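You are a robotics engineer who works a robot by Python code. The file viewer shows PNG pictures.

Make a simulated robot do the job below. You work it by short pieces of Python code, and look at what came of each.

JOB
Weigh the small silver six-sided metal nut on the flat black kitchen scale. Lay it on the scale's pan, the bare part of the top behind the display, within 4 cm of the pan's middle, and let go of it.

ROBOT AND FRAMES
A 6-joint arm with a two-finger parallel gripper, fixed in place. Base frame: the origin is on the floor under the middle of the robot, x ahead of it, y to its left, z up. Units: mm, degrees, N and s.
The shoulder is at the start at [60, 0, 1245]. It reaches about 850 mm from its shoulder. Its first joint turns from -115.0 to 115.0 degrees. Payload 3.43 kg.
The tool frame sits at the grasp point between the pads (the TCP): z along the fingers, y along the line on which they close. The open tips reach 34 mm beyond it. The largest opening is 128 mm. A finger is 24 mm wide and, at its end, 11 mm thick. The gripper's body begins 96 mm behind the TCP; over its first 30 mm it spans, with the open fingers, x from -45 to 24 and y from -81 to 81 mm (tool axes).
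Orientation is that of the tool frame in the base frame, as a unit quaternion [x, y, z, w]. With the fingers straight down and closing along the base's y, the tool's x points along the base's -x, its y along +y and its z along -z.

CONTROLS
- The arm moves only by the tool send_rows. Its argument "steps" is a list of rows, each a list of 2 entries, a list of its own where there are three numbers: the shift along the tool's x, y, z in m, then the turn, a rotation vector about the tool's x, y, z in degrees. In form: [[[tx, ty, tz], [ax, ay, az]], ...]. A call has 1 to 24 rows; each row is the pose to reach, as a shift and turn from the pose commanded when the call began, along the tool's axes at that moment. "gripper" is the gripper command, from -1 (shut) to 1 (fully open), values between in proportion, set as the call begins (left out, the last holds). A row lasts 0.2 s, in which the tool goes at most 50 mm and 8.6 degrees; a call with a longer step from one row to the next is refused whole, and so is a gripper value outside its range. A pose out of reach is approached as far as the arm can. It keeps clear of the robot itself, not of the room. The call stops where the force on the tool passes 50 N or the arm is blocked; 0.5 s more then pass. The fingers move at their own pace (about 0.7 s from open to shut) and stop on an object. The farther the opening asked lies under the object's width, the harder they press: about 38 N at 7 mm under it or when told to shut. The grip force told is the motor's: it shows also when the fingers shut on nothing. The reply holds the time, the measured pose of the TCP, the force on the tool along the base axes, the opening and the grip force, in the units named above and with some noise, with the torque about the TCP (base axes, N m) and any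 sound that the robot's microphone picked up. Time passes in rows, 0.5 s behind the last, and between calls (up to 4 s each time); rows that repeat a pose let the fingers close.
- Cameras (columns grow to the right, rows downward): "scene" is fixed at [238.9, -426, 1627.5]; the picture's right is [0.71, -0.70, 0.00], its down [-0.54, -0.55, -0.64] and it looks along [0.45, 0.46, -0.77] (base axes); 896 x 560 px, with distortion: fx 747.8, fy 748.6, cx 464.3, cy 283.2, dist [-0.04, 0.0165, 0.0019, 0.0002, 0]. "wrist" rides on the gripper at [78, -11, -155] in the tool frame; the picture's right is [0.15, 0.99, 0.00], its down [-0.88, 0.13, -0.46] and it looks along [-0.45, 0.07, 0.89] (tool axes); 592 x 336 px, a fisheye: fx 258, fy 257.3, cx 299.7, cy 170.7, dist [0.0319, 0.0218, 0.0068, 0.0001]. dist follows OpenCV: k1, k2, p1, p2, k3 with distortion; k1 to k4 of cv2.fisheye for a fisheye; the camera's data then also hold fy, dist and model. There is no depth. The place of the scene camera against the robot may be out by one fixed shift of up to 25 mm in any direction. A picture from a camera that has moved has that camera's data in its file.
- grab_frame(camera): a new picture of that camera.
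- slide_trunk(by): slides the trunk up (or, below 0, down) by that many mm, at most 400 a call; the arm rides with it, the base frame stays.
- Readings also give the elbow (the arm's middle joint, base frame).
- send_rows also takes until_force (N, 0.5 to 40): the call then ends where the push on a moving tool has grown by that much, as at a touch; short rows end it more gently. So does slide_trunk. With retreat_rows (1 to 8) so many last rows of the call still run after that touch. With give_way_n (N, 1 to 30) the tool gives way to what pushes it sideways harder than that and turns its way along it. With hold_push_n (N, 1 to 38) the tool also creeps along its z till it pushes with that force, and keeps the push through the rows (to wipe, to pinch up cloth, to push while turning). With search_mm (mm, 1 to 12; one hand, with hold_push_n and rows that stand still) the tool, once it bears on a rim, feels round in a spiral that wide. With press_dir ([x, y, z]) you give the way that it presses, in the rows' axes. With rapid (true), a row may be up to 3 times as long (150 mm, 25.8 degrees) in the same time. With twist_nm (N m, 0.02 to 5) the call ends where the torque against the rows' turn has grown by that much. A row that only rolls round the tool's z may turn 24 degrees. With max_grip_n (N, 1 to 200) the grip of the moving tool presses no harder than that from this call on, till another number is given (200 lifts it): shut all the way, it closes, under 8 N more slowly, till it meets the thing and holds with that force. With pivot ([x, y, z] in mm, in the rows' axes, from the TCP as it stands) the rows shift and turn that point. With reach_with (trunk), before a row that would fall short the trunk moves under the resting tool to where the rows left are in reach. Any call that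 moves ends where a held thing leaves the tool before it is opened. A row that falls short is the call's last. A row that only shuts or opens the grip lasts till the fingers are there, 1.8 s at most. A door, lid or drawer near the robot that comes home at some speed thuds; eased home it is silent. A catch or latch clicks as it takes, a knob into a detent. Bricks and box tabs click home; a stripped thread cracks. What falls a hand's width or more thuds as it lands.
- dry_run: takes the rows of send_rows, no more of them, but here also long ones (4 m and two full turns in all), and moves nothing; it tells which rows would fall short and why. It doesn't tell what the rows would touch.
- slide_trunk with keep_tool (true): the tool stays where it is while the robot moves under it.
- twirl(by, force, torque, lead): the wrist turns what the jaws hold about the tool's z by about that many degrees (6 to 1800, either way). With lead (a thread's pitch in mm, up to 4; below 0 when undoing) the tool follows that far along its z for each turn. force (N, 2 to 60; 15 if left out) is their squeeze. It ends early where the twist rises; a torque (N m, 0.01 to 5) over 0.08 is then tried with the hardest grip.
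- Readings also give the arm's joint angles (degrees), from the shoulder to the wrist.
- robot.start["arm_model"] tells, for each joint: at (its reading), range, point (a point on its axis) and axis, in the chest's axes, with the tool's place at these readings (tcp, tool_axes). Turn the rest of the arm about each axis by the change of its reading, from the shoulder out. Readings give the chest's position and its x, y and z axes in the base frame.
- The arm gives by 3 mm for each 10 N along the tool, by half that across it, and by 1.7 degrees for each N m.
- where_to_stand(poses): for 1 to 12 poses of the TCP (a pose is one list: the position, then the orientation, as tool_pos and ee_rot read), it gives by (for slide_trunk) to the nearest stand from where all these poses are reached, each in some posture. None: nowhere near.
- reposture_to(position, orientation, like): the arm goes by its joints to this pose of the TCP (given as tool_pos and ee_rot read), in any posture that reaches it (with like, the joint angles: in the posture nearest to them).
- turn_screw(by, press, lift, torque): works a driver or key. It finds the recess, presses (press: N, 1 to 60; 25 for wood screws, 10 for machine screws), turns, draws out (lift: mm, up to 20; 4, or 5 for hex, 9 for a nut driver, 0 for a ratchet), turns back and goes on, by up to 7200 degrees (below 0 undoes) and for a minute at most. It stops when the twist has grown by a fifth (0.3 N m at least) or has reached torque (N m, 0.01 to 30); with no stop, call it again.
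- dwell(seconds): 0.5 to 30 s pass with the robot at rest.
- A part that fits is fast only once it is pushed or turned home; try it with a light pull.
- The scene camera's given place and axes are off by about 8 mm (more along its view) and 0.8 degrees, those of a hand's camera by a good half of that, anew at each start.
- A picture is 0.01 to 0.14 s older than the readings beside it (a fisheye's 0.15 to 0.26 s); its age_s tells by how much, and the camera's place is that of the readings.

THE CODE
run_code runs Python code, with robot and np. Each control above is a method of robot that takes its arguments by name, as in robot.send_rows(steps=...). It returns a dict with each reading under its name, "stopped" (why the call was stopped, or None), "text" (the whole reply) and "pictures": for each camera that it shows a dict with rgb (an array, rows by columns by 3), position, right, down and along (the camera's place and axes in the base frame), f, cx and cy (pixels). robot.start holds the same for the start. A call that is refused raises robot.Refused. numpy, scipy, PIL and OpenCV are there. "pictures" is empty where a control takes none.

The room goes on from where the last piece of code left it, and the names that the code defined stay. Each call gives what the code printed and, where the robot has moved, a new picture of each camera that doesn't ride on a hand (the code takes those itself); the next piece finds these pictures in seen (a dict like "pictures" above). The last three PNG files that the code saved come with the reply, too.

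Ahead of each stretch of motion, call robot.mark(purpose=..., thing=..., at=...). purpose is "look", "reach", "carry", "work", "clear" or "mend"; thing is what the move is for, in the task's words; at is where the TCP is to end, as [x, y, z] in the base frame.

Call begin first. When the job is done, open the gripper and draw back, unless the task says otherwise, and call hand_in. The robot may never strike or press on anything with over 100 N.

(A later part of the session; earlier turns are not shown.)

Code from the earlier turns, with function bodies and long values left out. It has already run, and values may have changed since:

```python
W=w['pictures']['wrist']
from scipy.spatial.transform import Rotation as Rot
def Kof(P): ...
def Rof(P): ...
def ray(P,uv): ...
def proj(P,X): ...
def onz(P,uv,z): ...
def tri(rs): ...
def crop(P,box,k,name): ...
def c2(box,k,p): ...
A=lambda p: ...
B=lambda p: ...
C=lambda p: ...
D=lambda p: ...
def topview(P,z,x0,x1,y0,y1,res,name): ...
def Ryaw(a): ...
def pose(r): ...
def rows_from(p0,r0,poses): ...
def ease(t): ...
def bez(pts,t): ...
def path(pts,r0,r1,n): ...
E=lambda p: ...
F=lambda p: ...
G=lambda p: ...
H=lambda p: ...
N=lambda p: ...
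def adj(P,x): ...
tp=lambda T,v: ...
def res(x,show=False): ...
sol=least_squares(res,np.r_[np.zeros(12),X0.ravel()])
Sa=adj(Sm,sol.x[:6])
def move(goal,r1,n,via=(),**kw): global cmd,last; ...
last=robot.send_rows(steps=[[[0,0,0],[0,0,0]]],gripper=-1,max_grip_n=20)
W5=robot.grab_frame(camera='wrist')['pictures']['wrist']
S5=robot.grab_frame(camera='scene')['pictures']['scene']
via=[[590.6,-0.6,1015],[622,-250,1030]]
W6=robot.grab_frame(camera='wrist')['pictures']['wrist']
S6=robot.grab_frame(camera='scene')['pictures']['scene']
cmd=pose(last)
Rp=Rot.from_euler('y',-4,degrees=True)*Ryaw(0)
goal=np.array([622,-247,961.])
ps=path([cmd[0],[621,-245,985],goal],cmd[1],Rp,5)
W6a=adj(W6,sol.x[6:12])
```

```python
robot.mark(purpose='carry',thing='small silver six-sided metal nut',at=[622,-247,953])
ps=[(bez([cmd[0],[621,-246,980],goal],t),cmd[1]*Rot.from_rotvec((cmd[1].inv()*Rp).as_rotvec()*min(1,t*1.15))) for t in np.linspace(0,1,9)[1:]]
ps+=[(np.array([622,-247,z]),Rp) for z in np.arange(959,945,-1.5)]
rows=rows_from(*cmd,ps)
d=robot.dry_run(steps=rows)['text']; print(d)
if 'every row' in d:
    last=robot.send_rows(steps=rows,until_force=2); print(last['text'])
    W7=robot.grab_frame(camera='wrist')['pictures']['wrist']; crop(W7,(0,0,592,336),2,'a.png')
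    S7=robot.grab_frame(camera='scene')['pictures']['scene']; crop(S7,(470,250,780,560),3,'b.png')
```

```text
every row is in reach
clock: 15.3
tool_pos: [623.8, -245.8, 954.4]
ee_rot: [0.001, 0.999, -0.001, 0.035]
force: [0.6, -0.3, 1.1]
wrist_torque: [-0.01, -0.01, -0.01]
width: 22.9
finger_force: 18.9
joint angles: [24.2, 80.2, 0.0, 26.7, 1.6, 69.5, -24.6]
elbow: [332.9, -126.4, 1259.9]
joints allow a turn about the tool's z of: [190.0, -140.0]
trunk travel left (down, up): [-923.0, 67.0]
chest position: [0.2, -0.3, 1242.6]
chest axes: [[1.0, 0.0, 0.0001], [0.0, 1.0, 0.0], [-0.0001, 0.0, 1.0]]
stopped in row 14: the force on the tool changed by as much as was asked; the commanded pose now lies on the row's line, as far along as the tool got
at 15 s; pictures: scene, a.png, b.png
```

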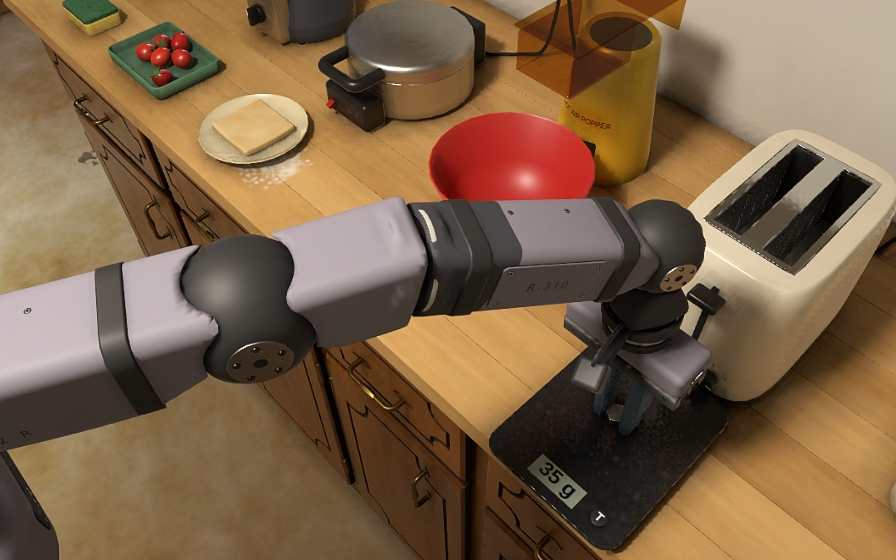

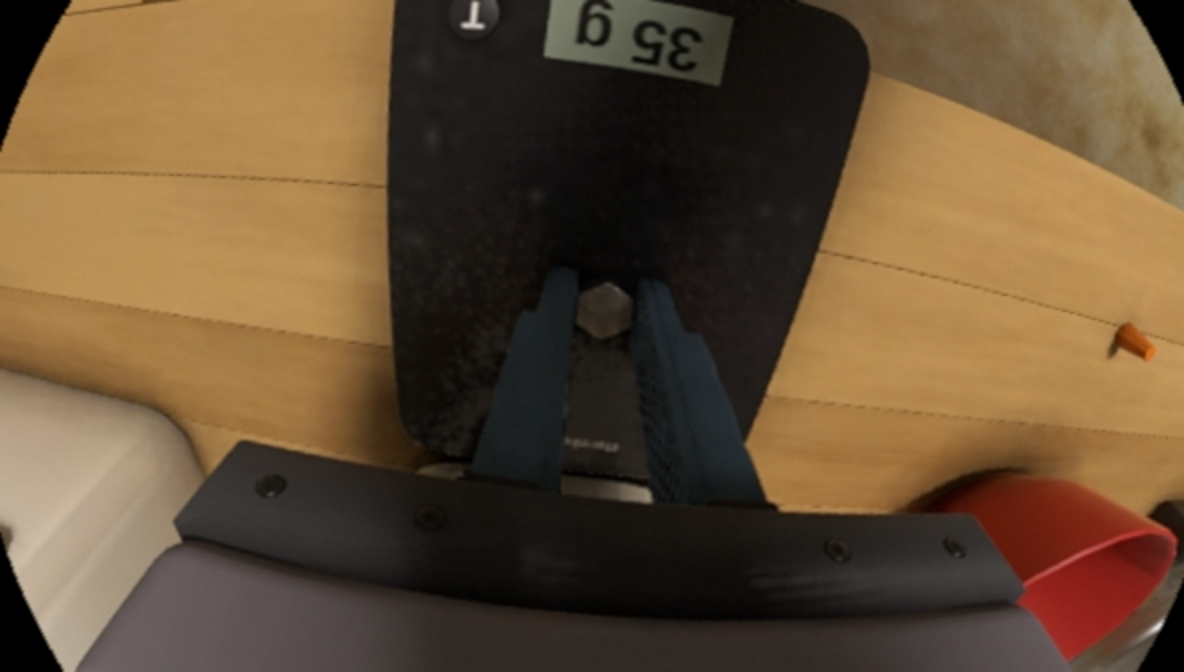

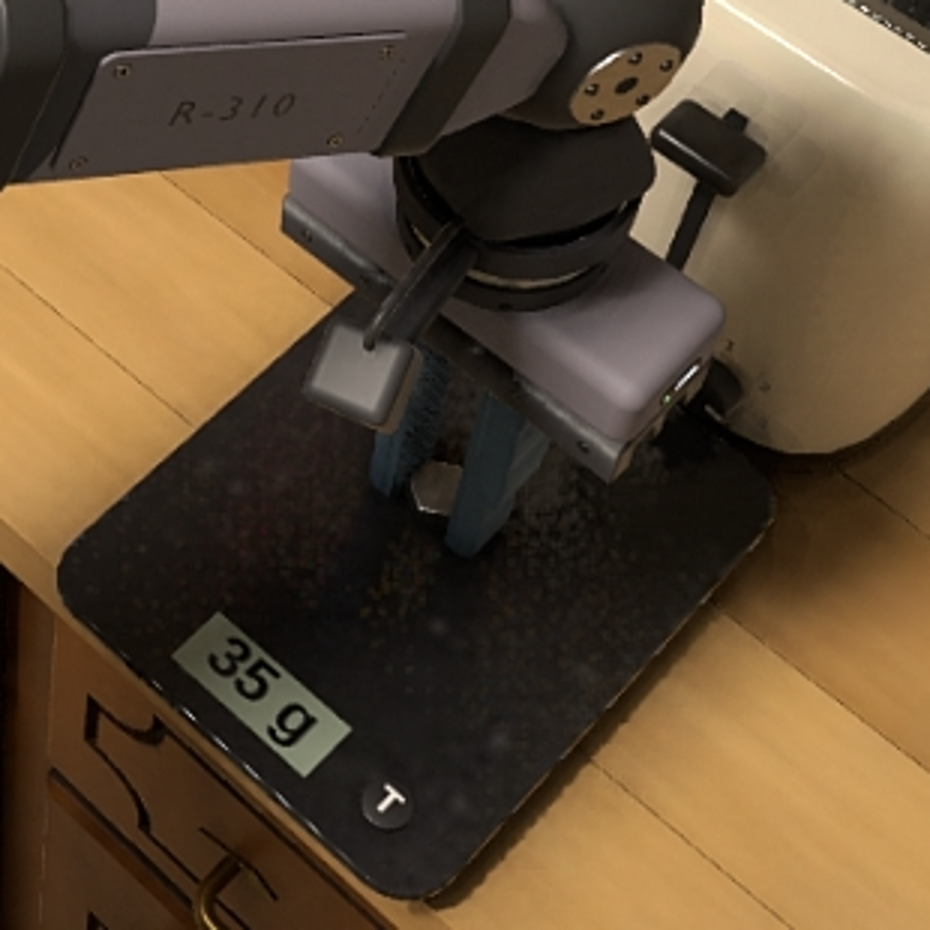

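```python
cmd=pose(last); goal=np.array([555,-175,1070.])
ps=[cmd,cmd,cmd]+path([cmd[0],cmd[0]+[-6,0,85],goal],cmd[1],Ryaw(0),9)
rows=rows_from(*cmd,ps)
d=robot.dry_run(steps=rows)['text']; print(d)
if 'every row' in d:
    robot.mark(purpose='clear',thing='small silver six-sided metal nut',at=goal.tolist())
    last=robot.send_rows(steps=rows,gripper=0.1); print(last['text'])
    W8=robot.grab_frame(camera='wrist')['pictures']['wrist']; crop(W8,(0,0,592,336),2,'a.png')
    S8=robot.grab_frame(camera='scene')['pictures']['scene']; topview(adj(S8,sol.x[:6]),917,470,800,-400,-100,0.35,'b.png')
```

```text
every row is in reach
clock: 18.5
tool_pos: [555.1, -174.8, 1070.5]
ee_rot: [0.002, 1.0, 0.001, 0.002]
force: [0.3, 0.9, -0.2]
wrist_torque: [-0.04, 0.01, -0.01]
width: 70.4
finger_force: 0.1
joint angles: [19.6, 45.9, 0.0, 70.5, 0.3, 63.4, -19.6]
elbow: [286.0, -77.8, 1423.2]
joints allow a turn about the tool's z of: [190.0, -150.0]
trunk travel left (down, up): [-923.0, 67.0]
chest position: [0.3, -0.2, 1242.6]
chest axes: [[1.0, 0.0, 0.0], [0.0, 1.0, -0.0001], [0.0, 0.0001, 1.0]]
at 18 s; pictures: scene, a.png, b.png
```

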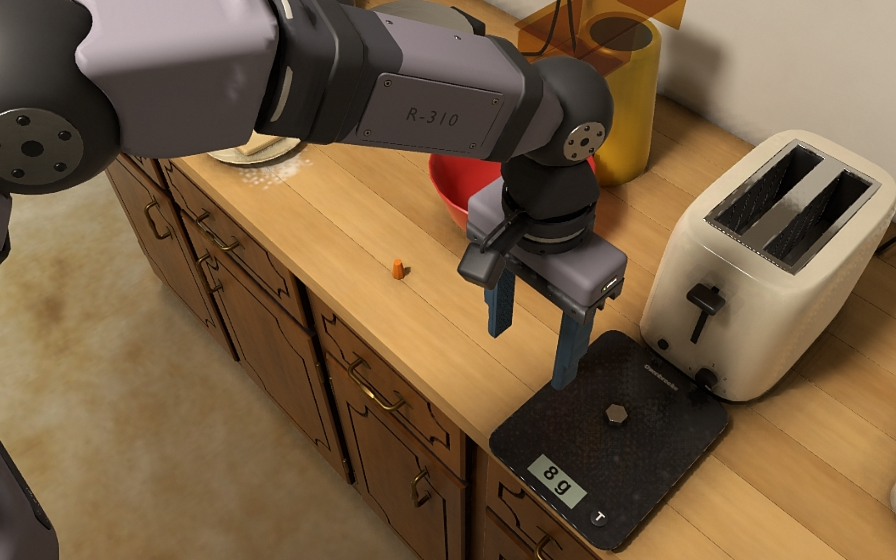

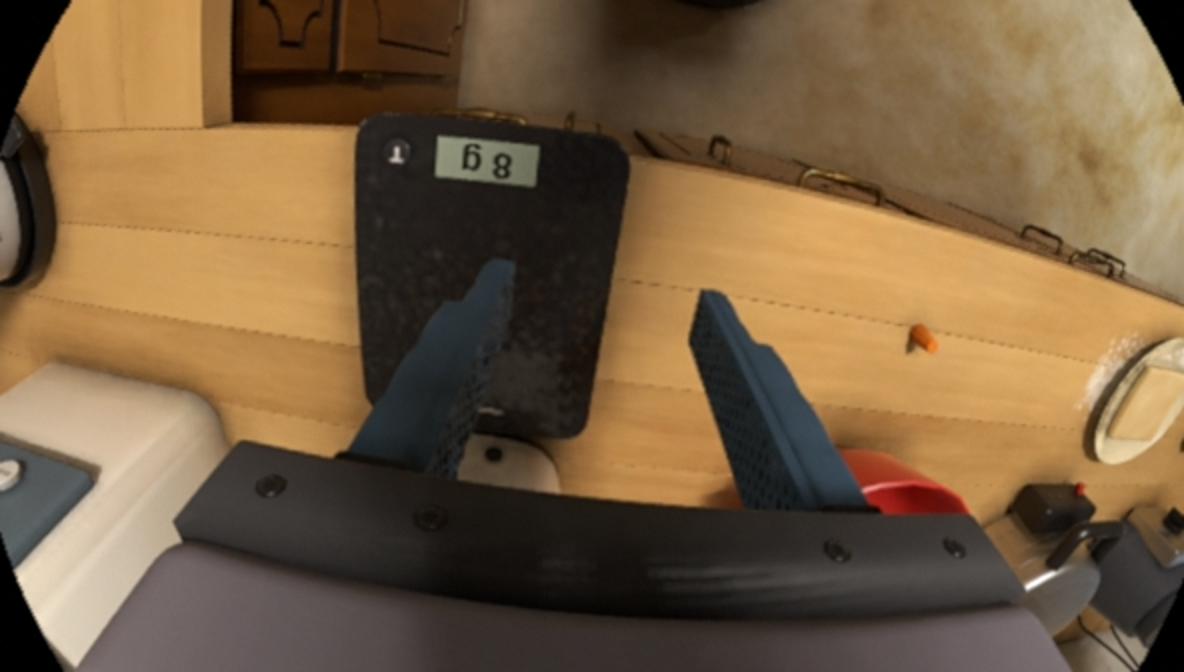

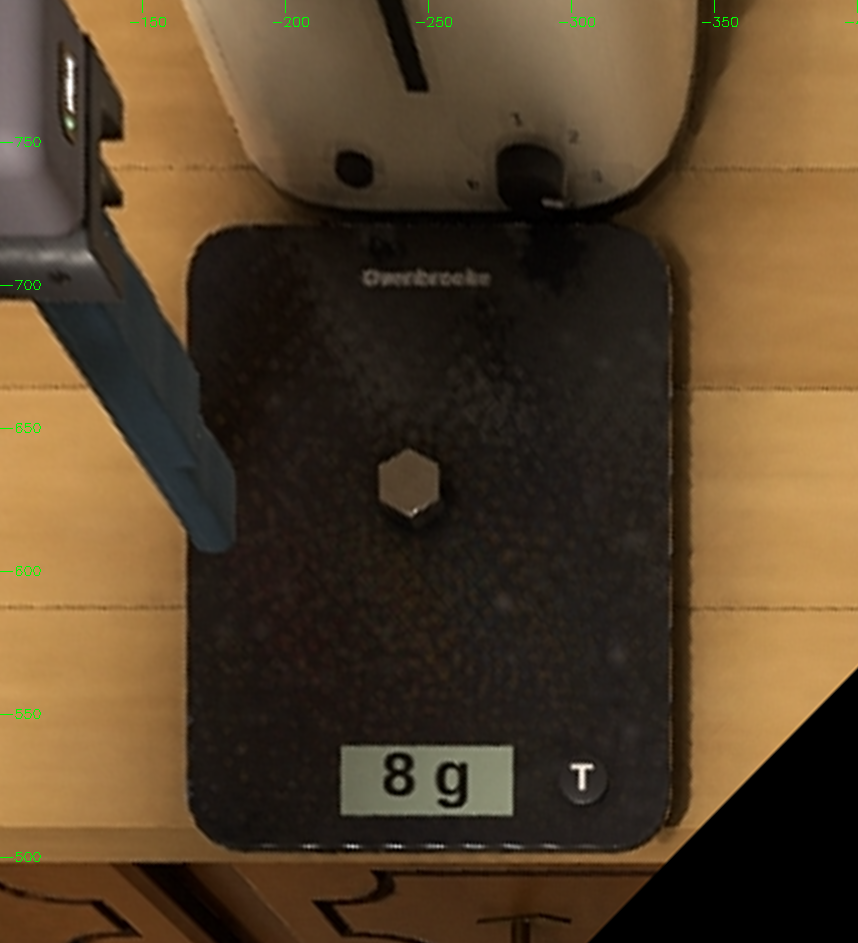

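Request:
hand_in()

```text
Handed in.
```

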